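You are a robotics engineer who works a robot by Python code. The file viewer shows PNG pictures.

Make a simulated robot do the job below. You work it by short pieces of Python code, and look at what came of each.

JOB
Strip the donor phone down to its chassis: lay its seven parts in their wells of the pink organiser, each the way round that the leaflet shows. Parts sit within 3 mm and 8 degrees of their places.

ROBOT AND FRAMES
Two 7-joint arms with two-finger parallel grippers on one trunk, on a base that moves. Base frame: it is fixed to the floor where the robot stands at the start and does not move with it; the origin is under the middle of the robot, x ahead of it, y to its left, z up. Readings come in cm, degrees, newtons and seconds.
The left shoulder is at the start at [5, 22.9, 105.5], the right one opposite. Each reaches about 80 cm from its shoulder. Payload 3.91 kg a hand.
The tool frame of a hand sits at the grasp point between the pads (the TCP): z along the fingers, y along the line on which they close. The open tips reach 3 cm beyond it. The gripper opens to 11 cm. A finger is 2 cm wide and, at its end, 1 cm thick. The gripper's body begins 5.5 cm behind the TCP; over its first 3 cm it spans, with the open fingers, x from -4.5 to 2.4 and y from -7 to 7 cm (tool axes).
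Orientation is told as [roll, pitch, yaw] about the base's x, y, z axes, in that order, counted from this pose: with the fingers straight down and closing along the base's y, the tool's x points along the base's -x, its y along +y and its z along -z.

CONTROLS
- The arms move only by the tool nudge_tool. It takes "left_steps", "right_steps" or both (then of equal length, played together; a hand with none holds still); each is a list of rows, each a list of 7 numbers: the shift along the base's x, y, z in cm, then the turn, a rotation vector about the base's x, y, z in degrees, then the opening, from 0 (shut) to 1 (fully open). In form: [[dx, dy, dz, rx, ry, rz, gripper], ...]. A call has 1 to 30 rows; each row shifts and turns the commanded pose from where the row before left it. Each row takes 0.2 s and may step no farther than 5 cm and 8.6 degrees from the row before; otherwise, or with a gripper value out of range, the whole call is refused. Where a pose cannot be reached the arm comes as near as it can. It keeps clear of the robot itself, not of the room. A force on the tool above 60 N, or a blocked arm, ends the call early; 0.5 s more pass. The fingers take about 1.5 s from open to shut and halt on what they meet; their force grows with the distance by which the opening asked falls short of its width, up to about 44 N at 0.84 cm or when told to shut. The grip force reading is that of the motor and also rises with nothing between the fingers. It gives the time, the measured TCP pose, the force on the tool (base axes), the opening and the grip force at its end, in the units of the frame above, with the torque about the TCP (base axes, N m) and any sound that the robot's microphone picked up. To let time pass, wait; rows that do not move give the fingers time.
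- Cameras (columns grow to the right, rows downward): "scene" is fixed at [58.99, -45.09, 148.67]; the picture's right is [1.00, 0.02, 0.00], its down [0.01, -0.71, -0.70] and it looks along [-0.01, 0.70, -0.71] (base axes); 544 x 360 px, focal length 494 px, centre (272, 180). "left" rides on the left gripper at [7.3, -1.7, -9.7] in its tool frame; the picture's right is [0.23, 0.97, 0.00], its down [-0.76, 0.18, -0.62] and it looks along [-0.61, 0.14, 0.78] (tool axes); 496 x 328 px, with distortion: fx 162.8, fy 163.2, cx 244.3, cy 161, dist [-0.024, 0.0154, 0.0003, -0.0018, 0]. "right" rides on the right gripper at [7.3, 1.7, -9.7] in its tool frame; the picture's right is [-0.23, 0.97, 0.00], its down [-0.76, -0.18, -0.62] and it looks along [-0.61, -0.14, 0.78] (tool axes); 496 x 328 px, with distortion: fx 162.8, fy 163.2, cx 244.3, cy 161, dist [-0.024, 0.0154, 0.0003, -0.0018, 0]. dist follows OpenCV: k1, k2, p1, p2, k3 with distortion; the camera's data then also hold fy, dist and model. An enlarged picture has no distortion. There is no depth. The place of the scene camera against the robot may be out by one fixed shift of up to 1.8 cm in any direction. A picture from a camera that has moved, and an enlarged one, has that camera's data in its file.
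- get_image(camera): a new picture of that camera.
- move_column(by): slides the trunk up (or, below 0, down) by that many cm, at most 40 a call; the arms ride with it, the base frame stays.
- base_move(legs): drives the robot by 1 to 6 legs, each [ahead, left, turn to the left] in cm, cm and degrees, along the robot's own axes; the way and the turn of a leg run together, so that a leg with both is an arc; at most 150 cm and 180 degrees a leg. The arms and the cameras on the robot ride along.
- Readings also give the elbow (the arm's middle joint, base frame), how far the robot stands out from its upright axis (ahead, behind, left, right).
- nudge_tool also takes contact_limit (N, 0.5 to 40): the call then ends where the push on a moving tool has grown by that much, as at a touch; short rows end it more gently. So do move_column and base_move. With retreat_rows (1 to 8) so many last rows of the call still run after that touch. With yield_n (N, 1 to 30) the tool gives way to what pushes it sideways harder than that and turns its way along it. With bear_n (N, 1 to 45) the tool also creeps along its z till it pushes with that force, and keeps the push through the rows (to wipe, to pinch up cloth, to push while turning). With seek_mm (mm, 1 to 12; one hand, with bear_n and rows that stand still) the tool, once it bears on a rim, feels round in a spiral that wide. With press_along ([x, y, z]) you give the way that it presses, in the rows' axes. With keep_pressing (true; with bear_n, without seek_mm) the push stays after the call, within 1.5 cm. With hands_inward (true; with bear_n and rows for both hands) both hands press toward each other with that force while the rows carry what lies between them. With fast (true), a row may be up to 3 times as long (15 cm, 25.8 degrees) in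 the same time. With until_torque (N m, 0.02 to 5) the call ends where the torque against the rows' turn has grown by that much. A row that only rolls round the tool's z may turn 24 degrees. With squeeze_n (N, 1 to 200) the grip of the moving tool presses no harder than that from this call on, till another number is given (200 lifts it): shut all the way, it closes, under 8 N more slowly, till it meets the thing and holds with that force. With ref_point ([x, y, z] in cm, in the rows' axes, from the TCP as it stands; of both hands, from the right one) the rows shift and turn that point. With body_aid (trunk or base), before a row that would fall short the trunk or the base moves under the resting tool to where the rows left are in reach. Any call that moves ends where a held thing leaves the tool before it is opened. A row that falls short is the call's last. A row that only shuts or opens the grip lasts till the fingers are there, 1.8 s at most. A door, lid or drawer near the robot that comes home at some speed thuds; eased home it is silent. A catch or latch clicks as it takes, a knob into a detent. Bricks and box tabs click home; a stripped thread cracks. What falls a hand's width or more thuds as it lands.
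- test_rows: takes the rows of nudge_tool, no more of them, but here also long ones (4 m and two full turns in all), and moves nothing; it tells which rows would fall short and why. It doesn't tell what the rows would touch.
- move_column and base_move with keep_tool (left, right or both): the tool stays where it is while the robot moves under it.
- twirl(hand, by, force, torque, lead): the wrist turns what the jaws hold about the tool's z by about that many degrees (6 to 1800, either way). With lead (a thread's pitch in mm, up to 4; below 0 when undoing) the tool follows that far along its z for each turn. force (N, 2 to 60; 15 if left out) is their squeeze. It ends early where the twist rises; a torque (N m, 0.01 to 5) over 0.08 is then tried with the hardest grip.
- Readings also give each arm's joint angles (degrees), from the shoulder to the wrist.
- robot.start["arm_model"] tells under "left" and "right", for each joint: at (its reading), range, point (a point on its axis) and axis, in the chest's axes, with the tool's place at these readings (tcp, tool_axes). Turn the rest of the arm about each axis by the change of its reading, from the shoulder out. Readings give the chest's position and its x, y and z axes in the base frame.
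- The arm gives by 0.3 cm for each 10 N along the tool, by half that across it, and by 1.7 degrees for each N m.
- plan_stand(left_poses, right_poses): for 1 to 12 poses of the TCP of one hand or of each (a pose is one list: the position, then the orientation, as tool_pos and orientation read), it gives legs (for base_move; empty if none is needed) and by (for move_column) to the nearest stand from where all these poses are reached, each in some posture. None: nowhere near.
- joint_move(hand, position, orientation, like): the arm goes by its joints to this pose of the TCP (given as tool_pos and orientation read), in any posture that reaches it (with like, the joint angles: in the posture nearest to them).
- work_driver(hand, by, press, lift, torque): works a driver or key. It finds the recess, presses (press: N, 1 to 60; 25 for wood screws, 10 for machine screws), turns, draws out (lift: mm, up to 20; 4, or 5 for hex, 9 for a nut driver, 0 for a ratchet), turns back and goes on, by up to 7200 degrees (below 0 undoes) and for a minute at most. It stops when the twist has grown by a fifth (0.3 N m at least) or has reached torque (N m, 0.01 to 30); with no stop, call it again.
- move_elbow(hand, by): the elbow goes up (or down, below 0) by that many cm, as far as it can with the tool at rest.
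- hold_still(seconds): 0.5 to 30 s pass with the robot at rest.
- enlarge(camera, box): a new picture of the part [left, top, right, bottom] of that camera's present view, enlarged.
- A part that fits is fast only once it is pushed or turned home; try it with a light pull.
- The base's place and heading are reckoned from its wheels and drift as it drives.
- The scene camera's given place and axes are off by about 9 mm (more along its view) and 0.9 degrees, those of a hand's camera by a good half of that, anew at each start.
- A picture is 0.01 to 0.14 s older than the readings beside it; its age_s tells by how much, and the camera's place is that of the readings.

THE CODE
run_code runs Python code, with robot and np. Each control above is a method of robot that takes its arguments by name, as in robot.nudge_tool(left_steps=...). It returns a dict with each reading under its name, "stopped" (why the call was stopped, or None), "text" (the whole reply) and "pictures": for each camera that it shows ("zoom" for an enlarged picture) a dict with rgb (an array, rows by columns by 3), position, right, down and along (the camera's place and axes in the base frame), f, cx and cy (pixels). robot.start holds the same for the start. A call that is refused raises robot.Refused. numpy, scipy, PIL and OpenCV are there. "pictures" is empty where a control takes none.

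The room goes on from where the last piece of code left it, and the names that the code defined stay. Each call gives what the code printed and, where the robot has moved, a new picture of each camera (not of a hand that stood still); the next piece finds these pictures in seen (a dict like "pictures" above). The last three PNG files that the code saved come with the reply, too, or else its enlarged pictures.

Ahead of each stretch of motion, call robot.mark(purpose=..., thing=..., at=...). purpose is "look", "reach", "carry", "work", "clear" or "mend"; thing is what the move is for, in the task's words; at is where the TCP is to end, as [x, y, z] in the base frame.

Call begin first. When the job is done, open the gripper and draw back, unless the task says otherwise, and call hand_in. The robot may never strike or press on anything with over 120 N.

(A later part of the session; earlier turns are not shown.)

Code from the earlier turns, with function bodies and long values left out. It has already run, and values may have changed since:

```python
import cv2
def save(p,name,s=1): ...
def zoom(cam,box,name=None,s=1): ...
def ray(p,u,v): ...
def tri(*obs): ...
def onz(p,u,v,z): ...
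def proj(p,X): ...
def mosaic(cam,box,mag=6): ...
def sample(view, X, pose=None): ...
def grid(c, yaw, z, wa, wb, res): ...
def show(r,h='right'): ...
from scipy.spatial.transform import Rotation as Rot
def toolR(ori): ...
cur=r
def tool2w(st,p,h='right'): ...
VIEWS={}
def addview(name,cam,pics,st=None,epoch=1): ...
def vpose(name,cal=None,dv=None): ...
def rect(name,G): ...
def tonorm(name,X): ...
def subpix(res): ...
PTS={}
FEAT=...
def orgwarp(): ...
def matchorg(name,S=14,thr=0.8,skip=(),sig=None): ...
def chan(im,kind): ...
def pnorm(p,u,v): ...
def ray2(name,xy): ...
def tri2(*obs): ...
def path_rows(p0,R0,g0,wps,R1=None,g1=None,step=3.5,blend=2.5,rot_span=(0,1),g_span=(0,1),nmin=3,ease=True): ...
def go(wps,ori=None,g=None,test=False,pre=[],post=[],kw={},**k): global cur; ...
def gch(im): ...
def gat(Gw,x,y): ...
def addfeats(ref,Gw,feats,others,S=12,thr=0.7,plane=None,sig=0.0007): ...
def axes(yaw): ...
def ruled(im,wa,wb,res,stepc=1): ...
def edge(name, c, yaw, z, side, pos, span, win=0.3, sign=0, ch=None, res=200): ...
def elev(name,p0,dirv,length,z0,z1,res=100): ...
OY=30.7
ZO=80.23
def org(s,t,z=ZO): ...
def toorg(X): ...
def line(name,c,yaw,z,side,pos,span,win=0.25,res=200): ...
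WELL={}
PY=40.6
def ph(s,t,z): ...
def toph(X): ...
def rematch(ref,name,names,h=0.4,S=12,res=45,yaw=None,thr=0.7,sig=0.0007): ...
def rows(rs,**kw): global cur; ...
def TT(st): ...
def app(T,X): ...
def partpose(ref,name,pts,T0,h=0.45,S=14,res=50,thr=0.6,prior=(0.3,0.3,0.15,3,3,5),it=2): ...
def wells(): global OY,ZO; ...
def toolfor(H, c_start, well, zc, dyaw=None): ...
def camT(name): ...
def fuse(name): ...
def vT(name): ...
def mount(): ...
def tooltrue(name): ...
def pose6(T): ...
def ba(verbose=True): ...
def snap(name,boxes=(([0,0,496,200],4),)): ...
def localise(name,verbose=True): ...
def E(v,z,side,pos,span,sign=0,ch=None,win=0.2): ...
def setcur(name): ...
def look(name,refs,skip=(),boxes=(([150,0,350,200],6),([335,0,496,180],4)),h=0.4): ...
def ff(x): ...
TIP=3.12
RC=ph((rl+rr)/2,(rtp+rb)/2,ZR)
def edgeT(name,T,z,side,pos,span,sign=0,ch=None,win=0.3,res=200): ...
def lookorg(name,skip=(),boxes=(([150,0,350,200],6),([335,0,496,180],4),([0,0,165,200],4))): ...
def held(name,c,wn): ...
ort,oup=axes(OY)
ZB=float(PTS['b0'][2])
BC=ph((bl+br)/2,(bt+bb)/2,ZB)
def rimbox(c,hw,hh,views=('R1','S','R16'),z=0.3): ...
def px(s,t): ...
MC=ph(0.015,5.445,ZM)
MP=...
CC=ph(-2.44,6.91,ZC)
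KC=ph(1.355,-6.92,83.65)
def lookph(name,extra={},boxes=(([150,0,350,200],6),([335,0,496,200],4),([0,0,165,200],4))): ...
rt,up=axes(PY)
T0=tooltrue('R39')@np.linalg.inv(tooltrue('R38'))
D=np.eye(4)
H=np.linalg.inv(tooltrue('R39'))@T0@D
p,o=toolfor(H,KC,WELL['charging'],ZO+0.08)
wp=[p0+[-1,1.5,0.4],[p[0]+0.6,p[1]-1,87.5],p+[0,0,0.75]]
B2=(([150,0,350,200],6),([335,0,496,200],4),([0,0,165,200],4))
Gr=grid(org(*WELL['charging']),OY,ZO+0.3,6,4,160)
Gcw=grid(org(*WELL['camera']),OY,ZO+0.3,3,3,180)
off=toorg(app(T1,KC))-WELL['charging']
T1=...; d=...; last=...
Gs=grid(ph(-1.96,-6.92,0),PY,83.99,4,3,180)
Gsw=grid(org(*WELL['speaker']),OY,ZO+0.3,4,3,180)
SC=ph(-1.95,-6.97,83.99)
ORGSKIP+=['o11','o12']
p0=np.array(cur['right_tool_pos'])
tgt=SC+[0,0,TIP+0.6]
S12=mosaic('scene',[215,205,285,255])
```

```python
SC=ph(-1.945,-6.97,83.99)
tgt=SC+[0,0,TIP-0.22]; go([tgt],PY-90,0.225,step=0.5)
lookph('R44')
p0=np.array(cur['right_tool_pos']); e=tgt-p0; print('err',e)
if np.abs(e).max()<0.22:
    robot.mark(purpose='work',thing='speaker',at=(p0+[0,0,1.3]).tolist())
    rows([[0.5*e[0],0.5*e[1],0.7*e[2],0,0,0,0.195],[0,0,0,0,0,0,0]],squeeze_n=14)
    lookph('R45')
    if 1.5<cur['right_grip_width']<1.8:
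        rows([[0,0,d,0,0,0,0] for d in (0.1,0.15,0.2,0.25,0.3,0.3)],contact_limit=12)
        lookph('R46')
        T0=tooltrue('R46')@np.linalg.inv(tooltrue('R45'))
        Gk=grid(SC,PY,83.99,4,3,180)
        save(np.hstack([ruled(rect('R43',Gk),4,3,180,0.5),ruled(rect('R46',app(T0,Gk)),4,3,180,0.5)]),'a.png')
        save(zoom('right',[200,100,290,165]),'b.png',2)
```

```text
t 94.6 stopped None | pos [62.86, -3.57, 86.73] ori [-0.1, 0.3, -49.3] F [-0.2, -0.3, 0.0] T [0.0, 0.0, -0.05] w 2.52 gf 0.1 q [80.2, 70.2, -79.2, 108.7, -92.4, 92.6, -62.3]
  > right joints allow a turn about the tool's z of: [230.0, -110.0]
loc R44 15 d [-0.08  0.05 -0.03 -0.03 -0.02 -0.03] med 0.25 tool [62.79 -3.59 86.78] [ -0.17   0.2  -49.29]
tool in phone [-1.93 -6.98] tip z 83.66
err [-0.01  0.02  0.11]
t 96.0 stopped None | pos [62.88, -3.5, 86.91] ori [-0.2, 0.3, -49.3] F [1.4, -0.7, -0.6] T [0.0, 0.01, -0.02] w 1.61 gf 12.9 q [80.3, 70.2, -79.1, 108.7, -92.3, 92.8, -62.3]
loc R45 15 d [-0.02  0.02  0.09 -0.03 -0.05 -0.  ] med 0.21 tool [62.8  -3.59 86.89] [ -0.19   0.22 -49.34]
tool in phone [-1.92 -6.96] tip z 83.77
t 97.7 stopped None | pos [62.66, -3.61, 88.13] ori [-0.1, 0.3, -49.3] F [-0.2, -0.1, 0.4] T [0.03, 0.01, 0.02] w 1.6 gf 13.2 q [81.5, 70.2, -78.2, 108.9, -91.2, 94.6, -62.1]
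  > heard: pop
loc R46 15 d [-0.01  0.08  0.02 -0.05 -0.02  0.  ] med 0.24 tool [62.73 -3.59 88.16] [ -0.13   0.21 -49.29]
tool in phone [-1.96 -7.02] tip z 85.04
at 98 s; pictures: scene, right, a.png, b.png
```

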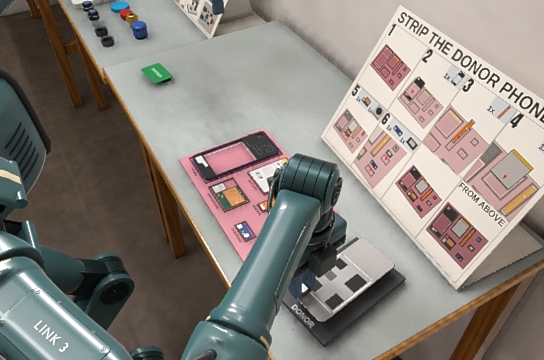

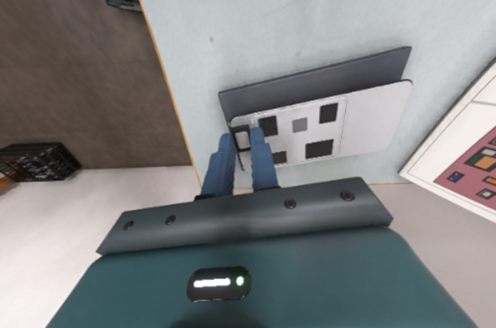

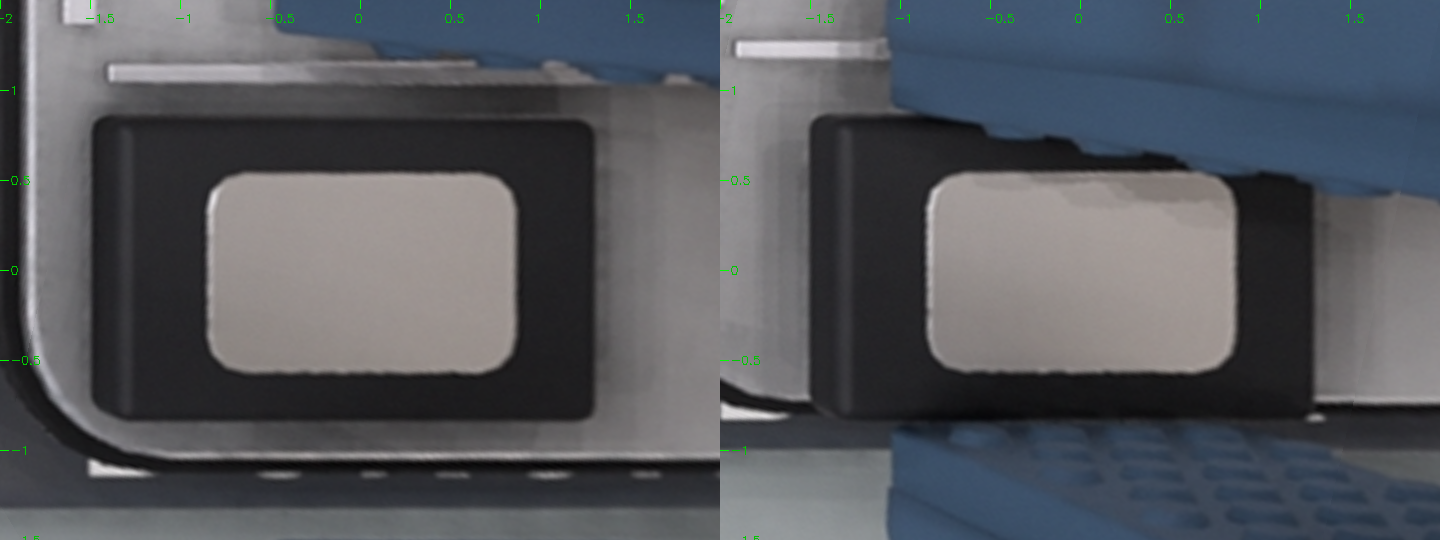

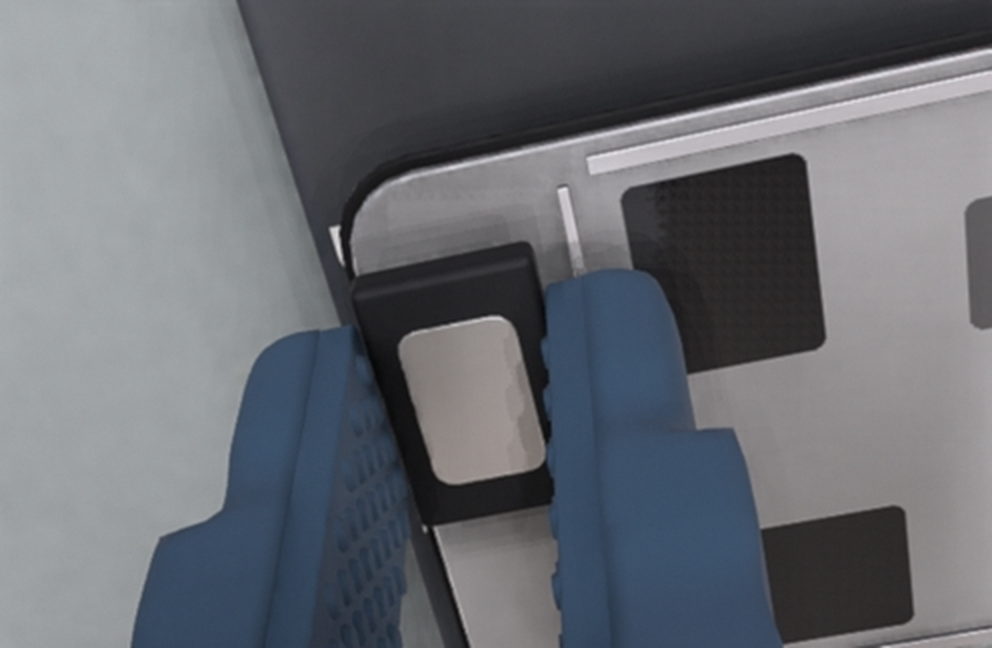

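```python
SC=ph(-1.96,-6.97,83.99)
H=np.linalg.inv(tooltrue('R46'))@T0
p,o=toolfor(H,SC,WELL['speaker'],ZO+0.42); print(p,o)
p0=np.array(cur['right_tool_pos'])
wp=[p0+[-0.2,1.5,0.4],[p[0]+0.1,p[1]-1,87.5],p+[0,0,0.65]]
robot.mark(purpose='carry',thing='speaker',at=p.tolist())
go(wp,o,blend=2.5,step=2.5)
lookorg('R47',skip=ORGSKIP+['o10'],boxes=B2); T1=held('R47',SC,'speaker')
Gr=grid(org(*WELL['speaker']),OY,ZO+0.3,6,4,160)
save(ruled(rect('R47',Gr),6,4,160,0.5),'a.png')
```

```text
[60.78 13.26 83.8 ] [ -0.19   0.22 -59.3 ]
t 100.6 stopped None | pos [60.82, 13.28, 84.43] ori [-0.3, 0.0, -59.2] F [-0.3, 0.3, -0.2] T [0.02, -0.01, 0.0] w 1.6 gf 13.1 q [80.6, 40.9, -82.4, 95.2, -96.7, 92.3, -36.8]
  > right joints allow a turn about the tool's z of: [210.0, -130.0]
loc R47 3 d [-0.03 -0.05 -0.06  0.07 -0.01 -0.03] med 0.17 tool [60.72 13.41 84.36] [ -0.25   0.03 -59.27]
['t3', 't4', 't6'] tool in org [10.54  1.33] tip above floor 0.76
part [10.51  1.32] off [-0.15  0.01] z above floor 0.99 yaw off 0.03 pitch -0.06
at 101 s; pictures: scene, right, a.png
```

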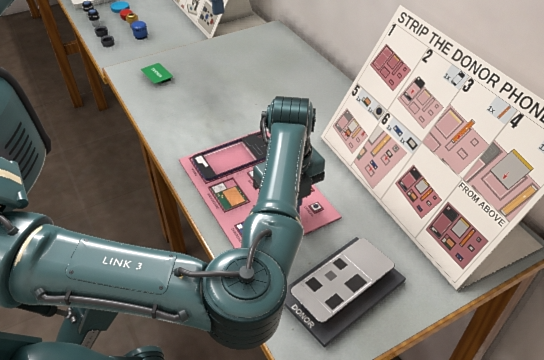

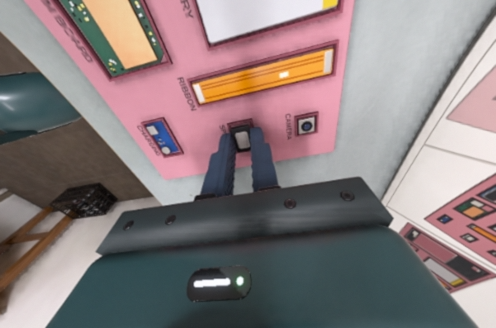

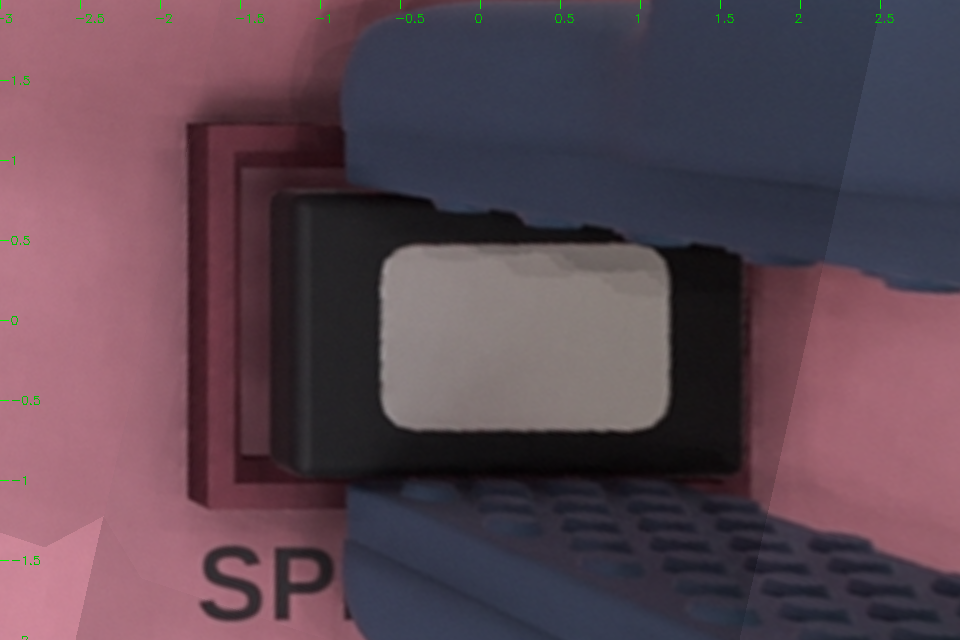

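```python
d=0.09*ort+0.0*oup
rows([[d[0]*.7,d[1]*.7,-0.08,0,0,0,0],[d[0]*.3,d[1]*.3,-0.12,0,0,0,0]])
lookorg('R48',skip=ORGSKIP+['o10'],boxes=B2); T1=held('R48',SC,'speaker')
off=toorg(app(T1,SC))-WELL['speaker']; last='R48'
if np.abs(off).max()<0.12:
    d=-0.4*(off[0]*ort+off[1]*oup)
    rows([[d[0],d[1],-0.12,0,0,0,0],[0,0,-0.1,0,0,0,0],[0,0,-0.07,0,0,0,0],[0,0,-0.05,0,0,0,0]],contact_limit=2)
    lookorg('R49',skip=ORGSKIP+['o10'],boxes=B2); T1=held('R49',SC,'speaker'); last='R49'
save(ruled(rect(last,Gr),6,4,160,0.5),'a.png')
```

```text
t 101.2 stopped None | pos [60.8, 13.32, 84.33] ori [-0.3, 0.1, -59.2] F [-0.1, -0.8, -0.7] T [0.03, 0.01, 0.0] w 1.6 gf 12.8 q [80.5, 41.0, -82.5, 95.1, -96.8, 92.1, -36.9]
loc R48 3 d [ 0.03 -0.02  0.04  0.02  0.06  0.09] med 0.29 tool [60.8  13.35 84.25] [ -0.19   0.01 -59.24]
['t3', 't4', 't6'] tool in org [10.64  1.37] tip above floor 0.65
part [10.61  1.36] off [-0.06  0.06] z above floor 0.87 yaw off 0.06 pitch -0.0
t 102.7 stopped stopped in row 4 (right hand): the force on the tool changed by as much as was asked; the commanded pose now lies on the row's line, as far along as the tool got | pos [60.86, 13.35, 84.0] ori [-0.3, 0.1, -59.2] F [-0.6, -0.7, -0.2] T [-0.03, 0.02, 0.01] w 1.6 gf 12.7 q [80.3, 40.9, -82.6, 94.9, -97.0, 91.8, -37.1]
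  > stopped in row 4 (right hand): the force on the tool changed by as much as was asked; the commanded pose now lies on the row's line, as far along as the tool got
loc R49 3 d [ 0.01 -0.01  0.11 -0.01  0.05  0.05] med 0.31 tool [60.85 13.34 83.92] [ -0.16   0.01 -59.22]
['t3', 't4', 't6'] tool in org [10.67  1.41] tip above floor 0.31
part [10.63  1.4 ] off [-0.03  0.1 ] z above floor 0.54 yaw off 0.08 pitch 0.02
at 103 s; pictures: scene, right, a.png
```

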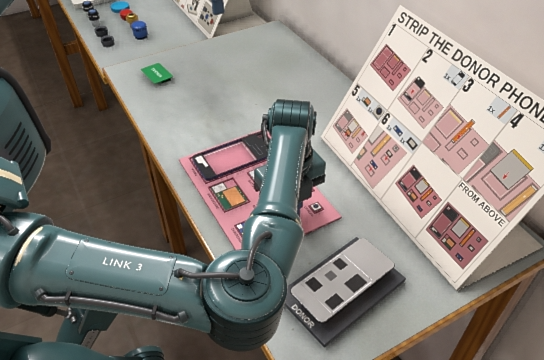

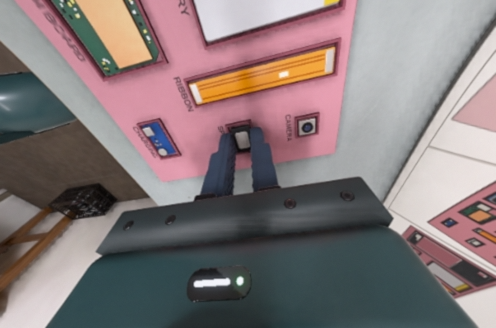

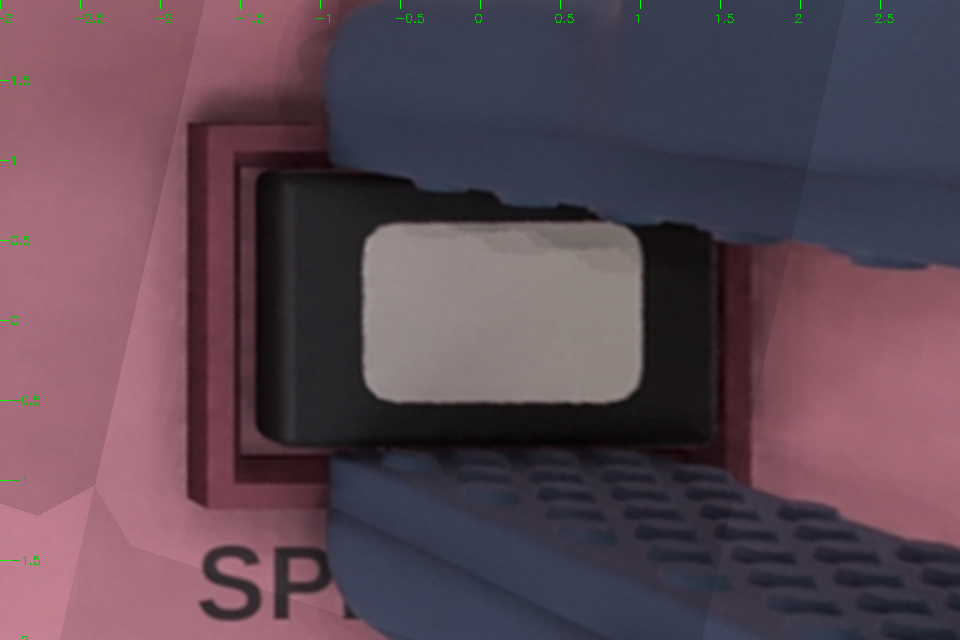

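```python
p0=np.array(cur['right_tool_pos']); tgt=org(6,-4,100)
robot.mark(purpose='clear',thing='speaker',at=tgt.tolist())
rows([[0,0,0,0,0,0,0.22],[0,0,0.5,0,0,0,0.22],[0,0,1.0,0,0,0,0.25]])
p0=np.array(cur['right_tool_pos'])
go([p0+[0,0,4],tgt],OY-90,1.0,blend=3,step=3)
snap('R50',(([120,0,400,190],6),)); print(len(matchorg('R50',S=10,skip=[n for n,_,_,_ in FEAT if n[0]=='o']))); localise('R50')
save(ruled(rect('R50',grid(org(0,0.3),OY,ZO+0.3,31,22,48)),31,22,48),'a.png')
zoom('scene',[410,195,510,275],'b.png',2)
```

```text
t 104.1 stopped None | pos [60.8, 13.25, 85.25] ori [-0.3, 0.1, -59.2] F [0.0, 0.4, -0.3] T [0.0, 0.02, -0.01] w 2.71 gf 0.0 q [81.5, 41.0, -81.8, 95.4, -95.9, 93.3, -36.7]
t 106.4 stopped None | pos [53.88, 14.67, 100.28] ori [0.1, -0.1, -59.3] F [0.7, 0.0, -0.4] T [-0.03, -0.02, 0.02] w 11.0 gf 0.1 q [104.2, 37.2, -82.6, 101.6, -75.6, 103.2, -23.6]
  > right joints allow a turn about the tool's z of: [200.0, -150.0]
6
loc R50 6 d [-0.04 -0.03 -0.01  0.06 -0.06 -0.02] med 0.16 tool [ 53.76  14.65 100.26] [  0.09  -0.06 -59.33]
at 106 s; pictures: scene, right, a.png, b.png
```

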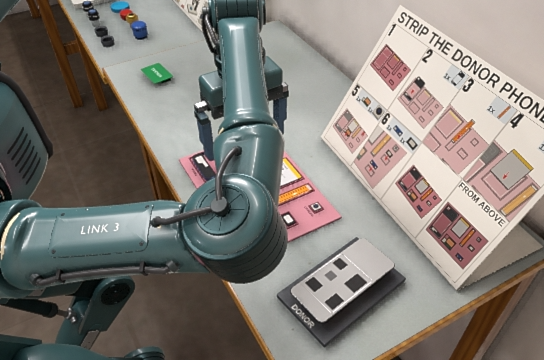

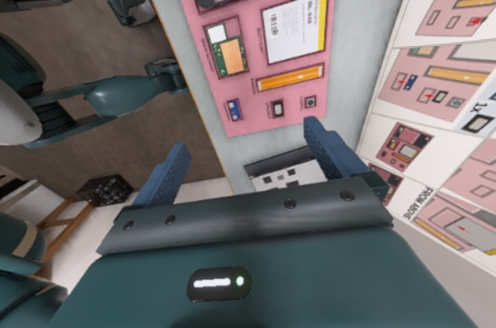

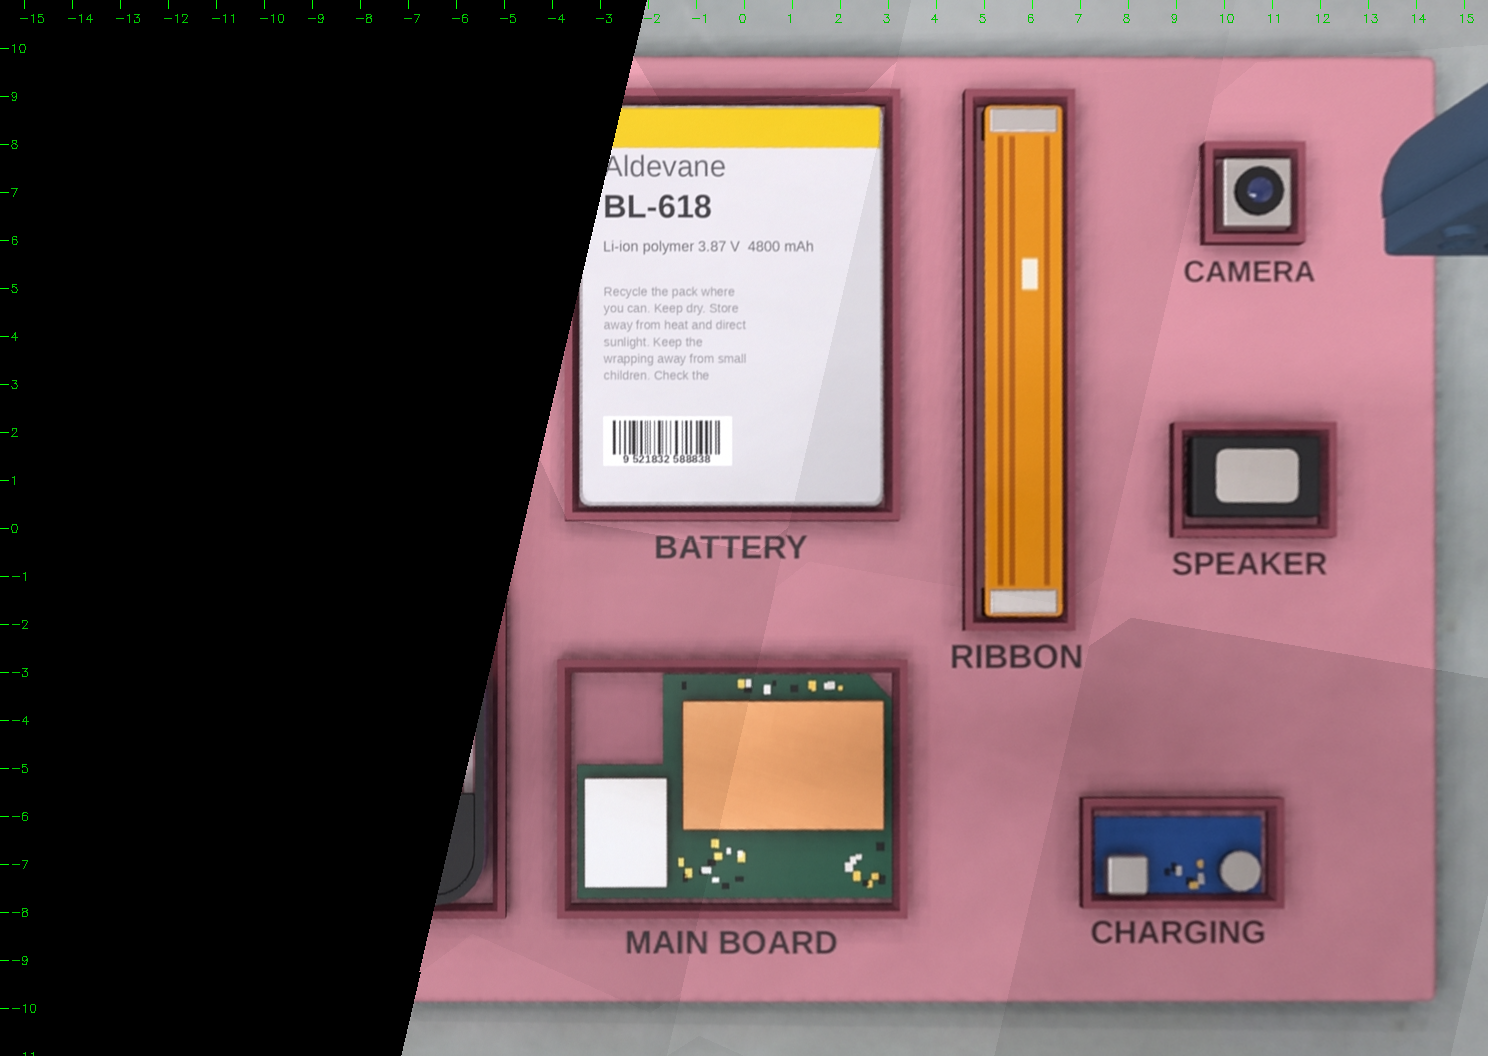

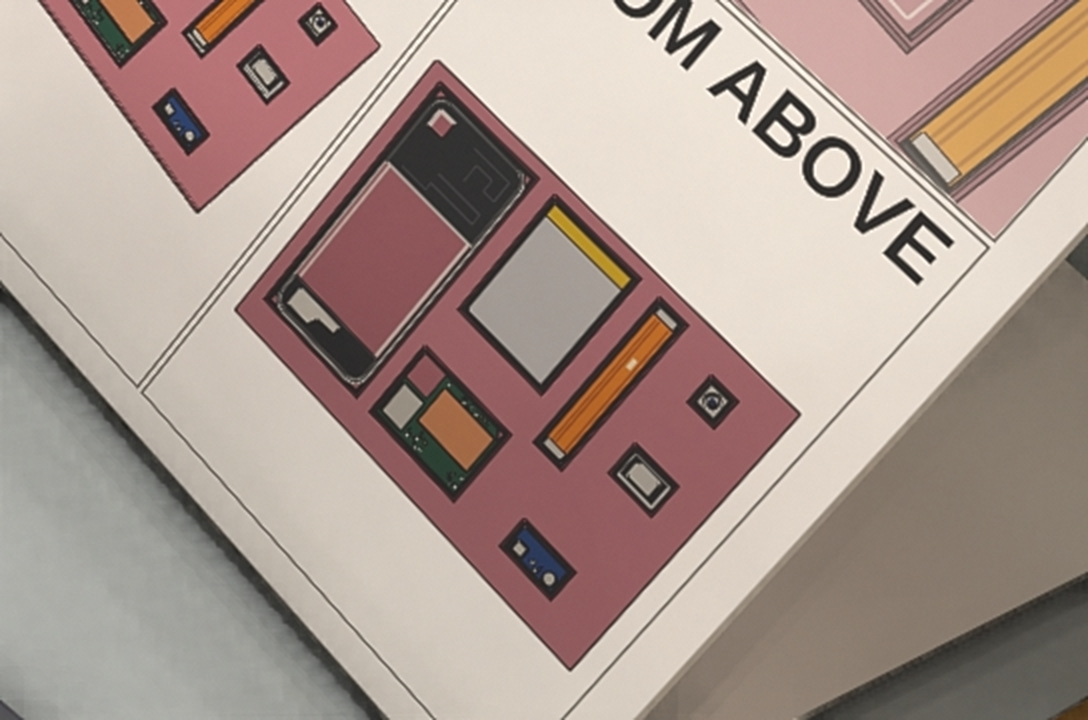

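```python
S13=mosaic('scene',[270,190,345,240]); addview('S13','scene',S13)
L2=mosaic('left',[60,0,215,110],4); addview('L2','left',L2,cur); VIEWS['L2']['d']=VIEWS['L1']['d'].copy()
def final(label,ref,pts,c,wn,hgt,views,h):
    D=np.eye(4); D[:3,:3]=Rot.from_euler('z',OY-PY,degrees=True).as_matrix(); D[:3,3]=org(*WELL[wn],ZO+hgt)-D[:3,:3]@c
    out=[]
    for X,hh in zip(pts,h):
        res=70;S=14;k=int(hh*res); W=2*(k+S+20)+1; cc=W//2; Gw=grid(X,PY,X[2],W/res,W/res,res); G2=app(D,Gw); A=gch(rect(ref,Gw)); ob=[]
        for v in views:
            a,b,m=subpix(cv2.matchTemplate(gch(rect(v,G2))[cc-k-S:cc+k+S+1,cc-k-S:cc+k+S+1],A[cc-k:cc+k+1,cc-k:cc+k+1],cv2.TM_CCOEFF_NORMED))
            if m>0.5: ob.append((v,tonorm(v,gat(G2,cc+a-S,cc+b-S))))
        if len(ob)>1:
            Y,e=tri2(*ob); N=app(D,X); out.append(np.r_[toorg(Y)-toorg(N),Y[2]-N[2]].round(2).tolist())
    print(label,'offsets (s,t,z) cm at marks:',out)
final('frame','R2',[PTS[n] for n in('f0','f1','f6','f7','f5')],ph(0,0,PTS['f0'][2]),'frame',0.9,['S2','R20','R26'],[.35,.35,.4,.45,.55])
final('ribbon','R7',[PTS['rib4'],PTS['rib3']],RC,'ribbon',0.44,['S5','R50'],[.45,.35])
final('battery','R16',[PTS['b0'],PTS['b1'],ph(1.2,-0.3,ZB)],BC,'battery',0.44,['S7','R50'],[.9,.7,.6])
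final('main','R22',[MP[0],MP[1],MP[5]],MC,'main',0.09,['S9','R50'],[.6,.45,.2])
final('camera','R29',[CC+[0,0,0.1]],CC,'camera',0.43,['S13','R50'],[.55])
final('charging','R17',[ph(1.47,-7.35,83.73)],KC,'charging',0.08,['S12','R50'],[.4])
final('speaker','R43',[SC],SC,'speaker',0.42,['S13','R50'],[.95])
save(ruled(rect('L2',grid(org(*WELL['frame']),OY,ZO+0.6,13,20,45)),13,20,45),'a.png')
zoom('scene',[270,190,410,345],'b.png',2)
```

```text
frame offsets (s,t,z) cm at marks: [[-0.04, 0.05, -0.05], [-0.06, 0.08, -0.11], [-0.06, 0.04, -0.07], [-0.07, 0.06, -0.08], [-0.08, 0.06, -0.09]]
ribbon offsets (s,t,z) cm at marks: [[0.02, -0.04, -0.05], [0.03, -0.02, -0.05]]
battery offsets (s,t,z) cm at marks: [[-0.03, -0.08, 0.02], [-0.03, -0.09, 0.03], [-0.04, -0.09, 0.02]]
main offsets (s,t,z) cm at marks: [[0.05, 0.05, -0.02], [0.06, 0.06, -0.02], [0.04, 0.06, -0.01]]
camera offsets (s,t,z) cm at marks: [[-0.03, -0.06, 0.01]]
charging offsets (s,t,z) cm at marks: [[-0.04, -0.06, -0.0]]
speaker offsets (s,t,z) cm at marks: [[-0.04, 0.09, 0.01]]
at 106 s; pictures: a.png, b.png
```

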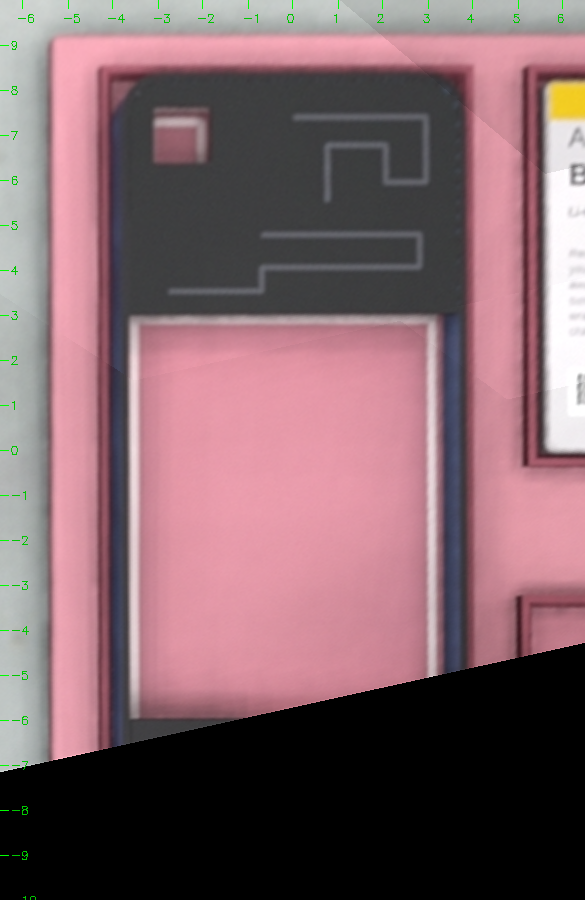

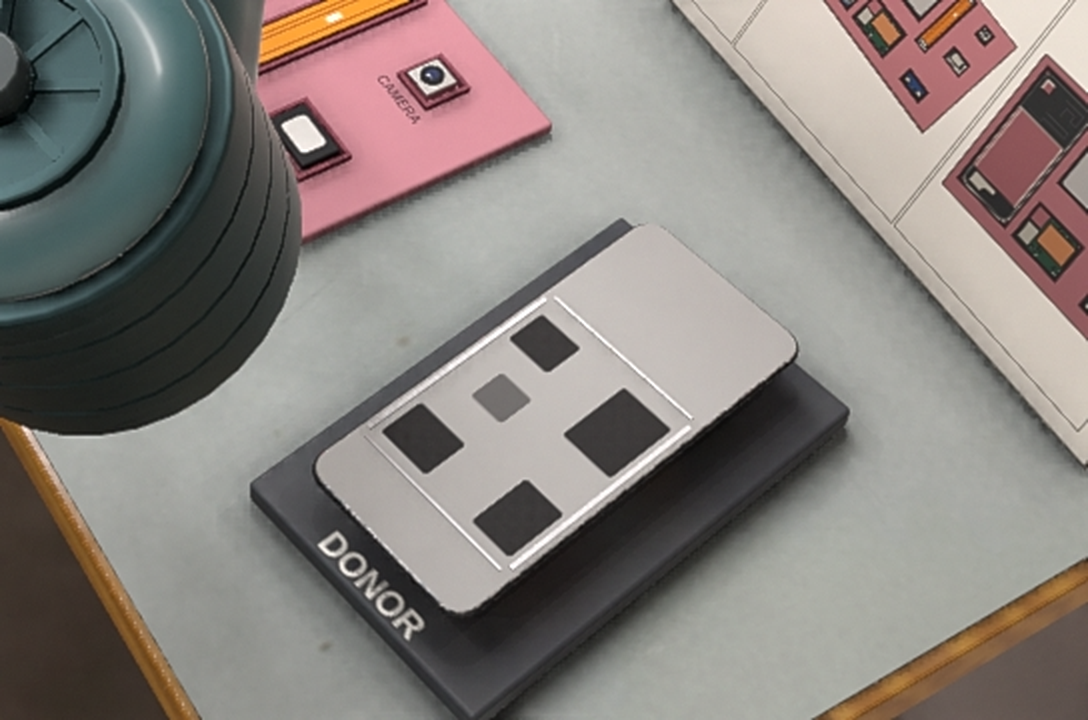

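Request:
hand_in()

```text
Handed in.
```

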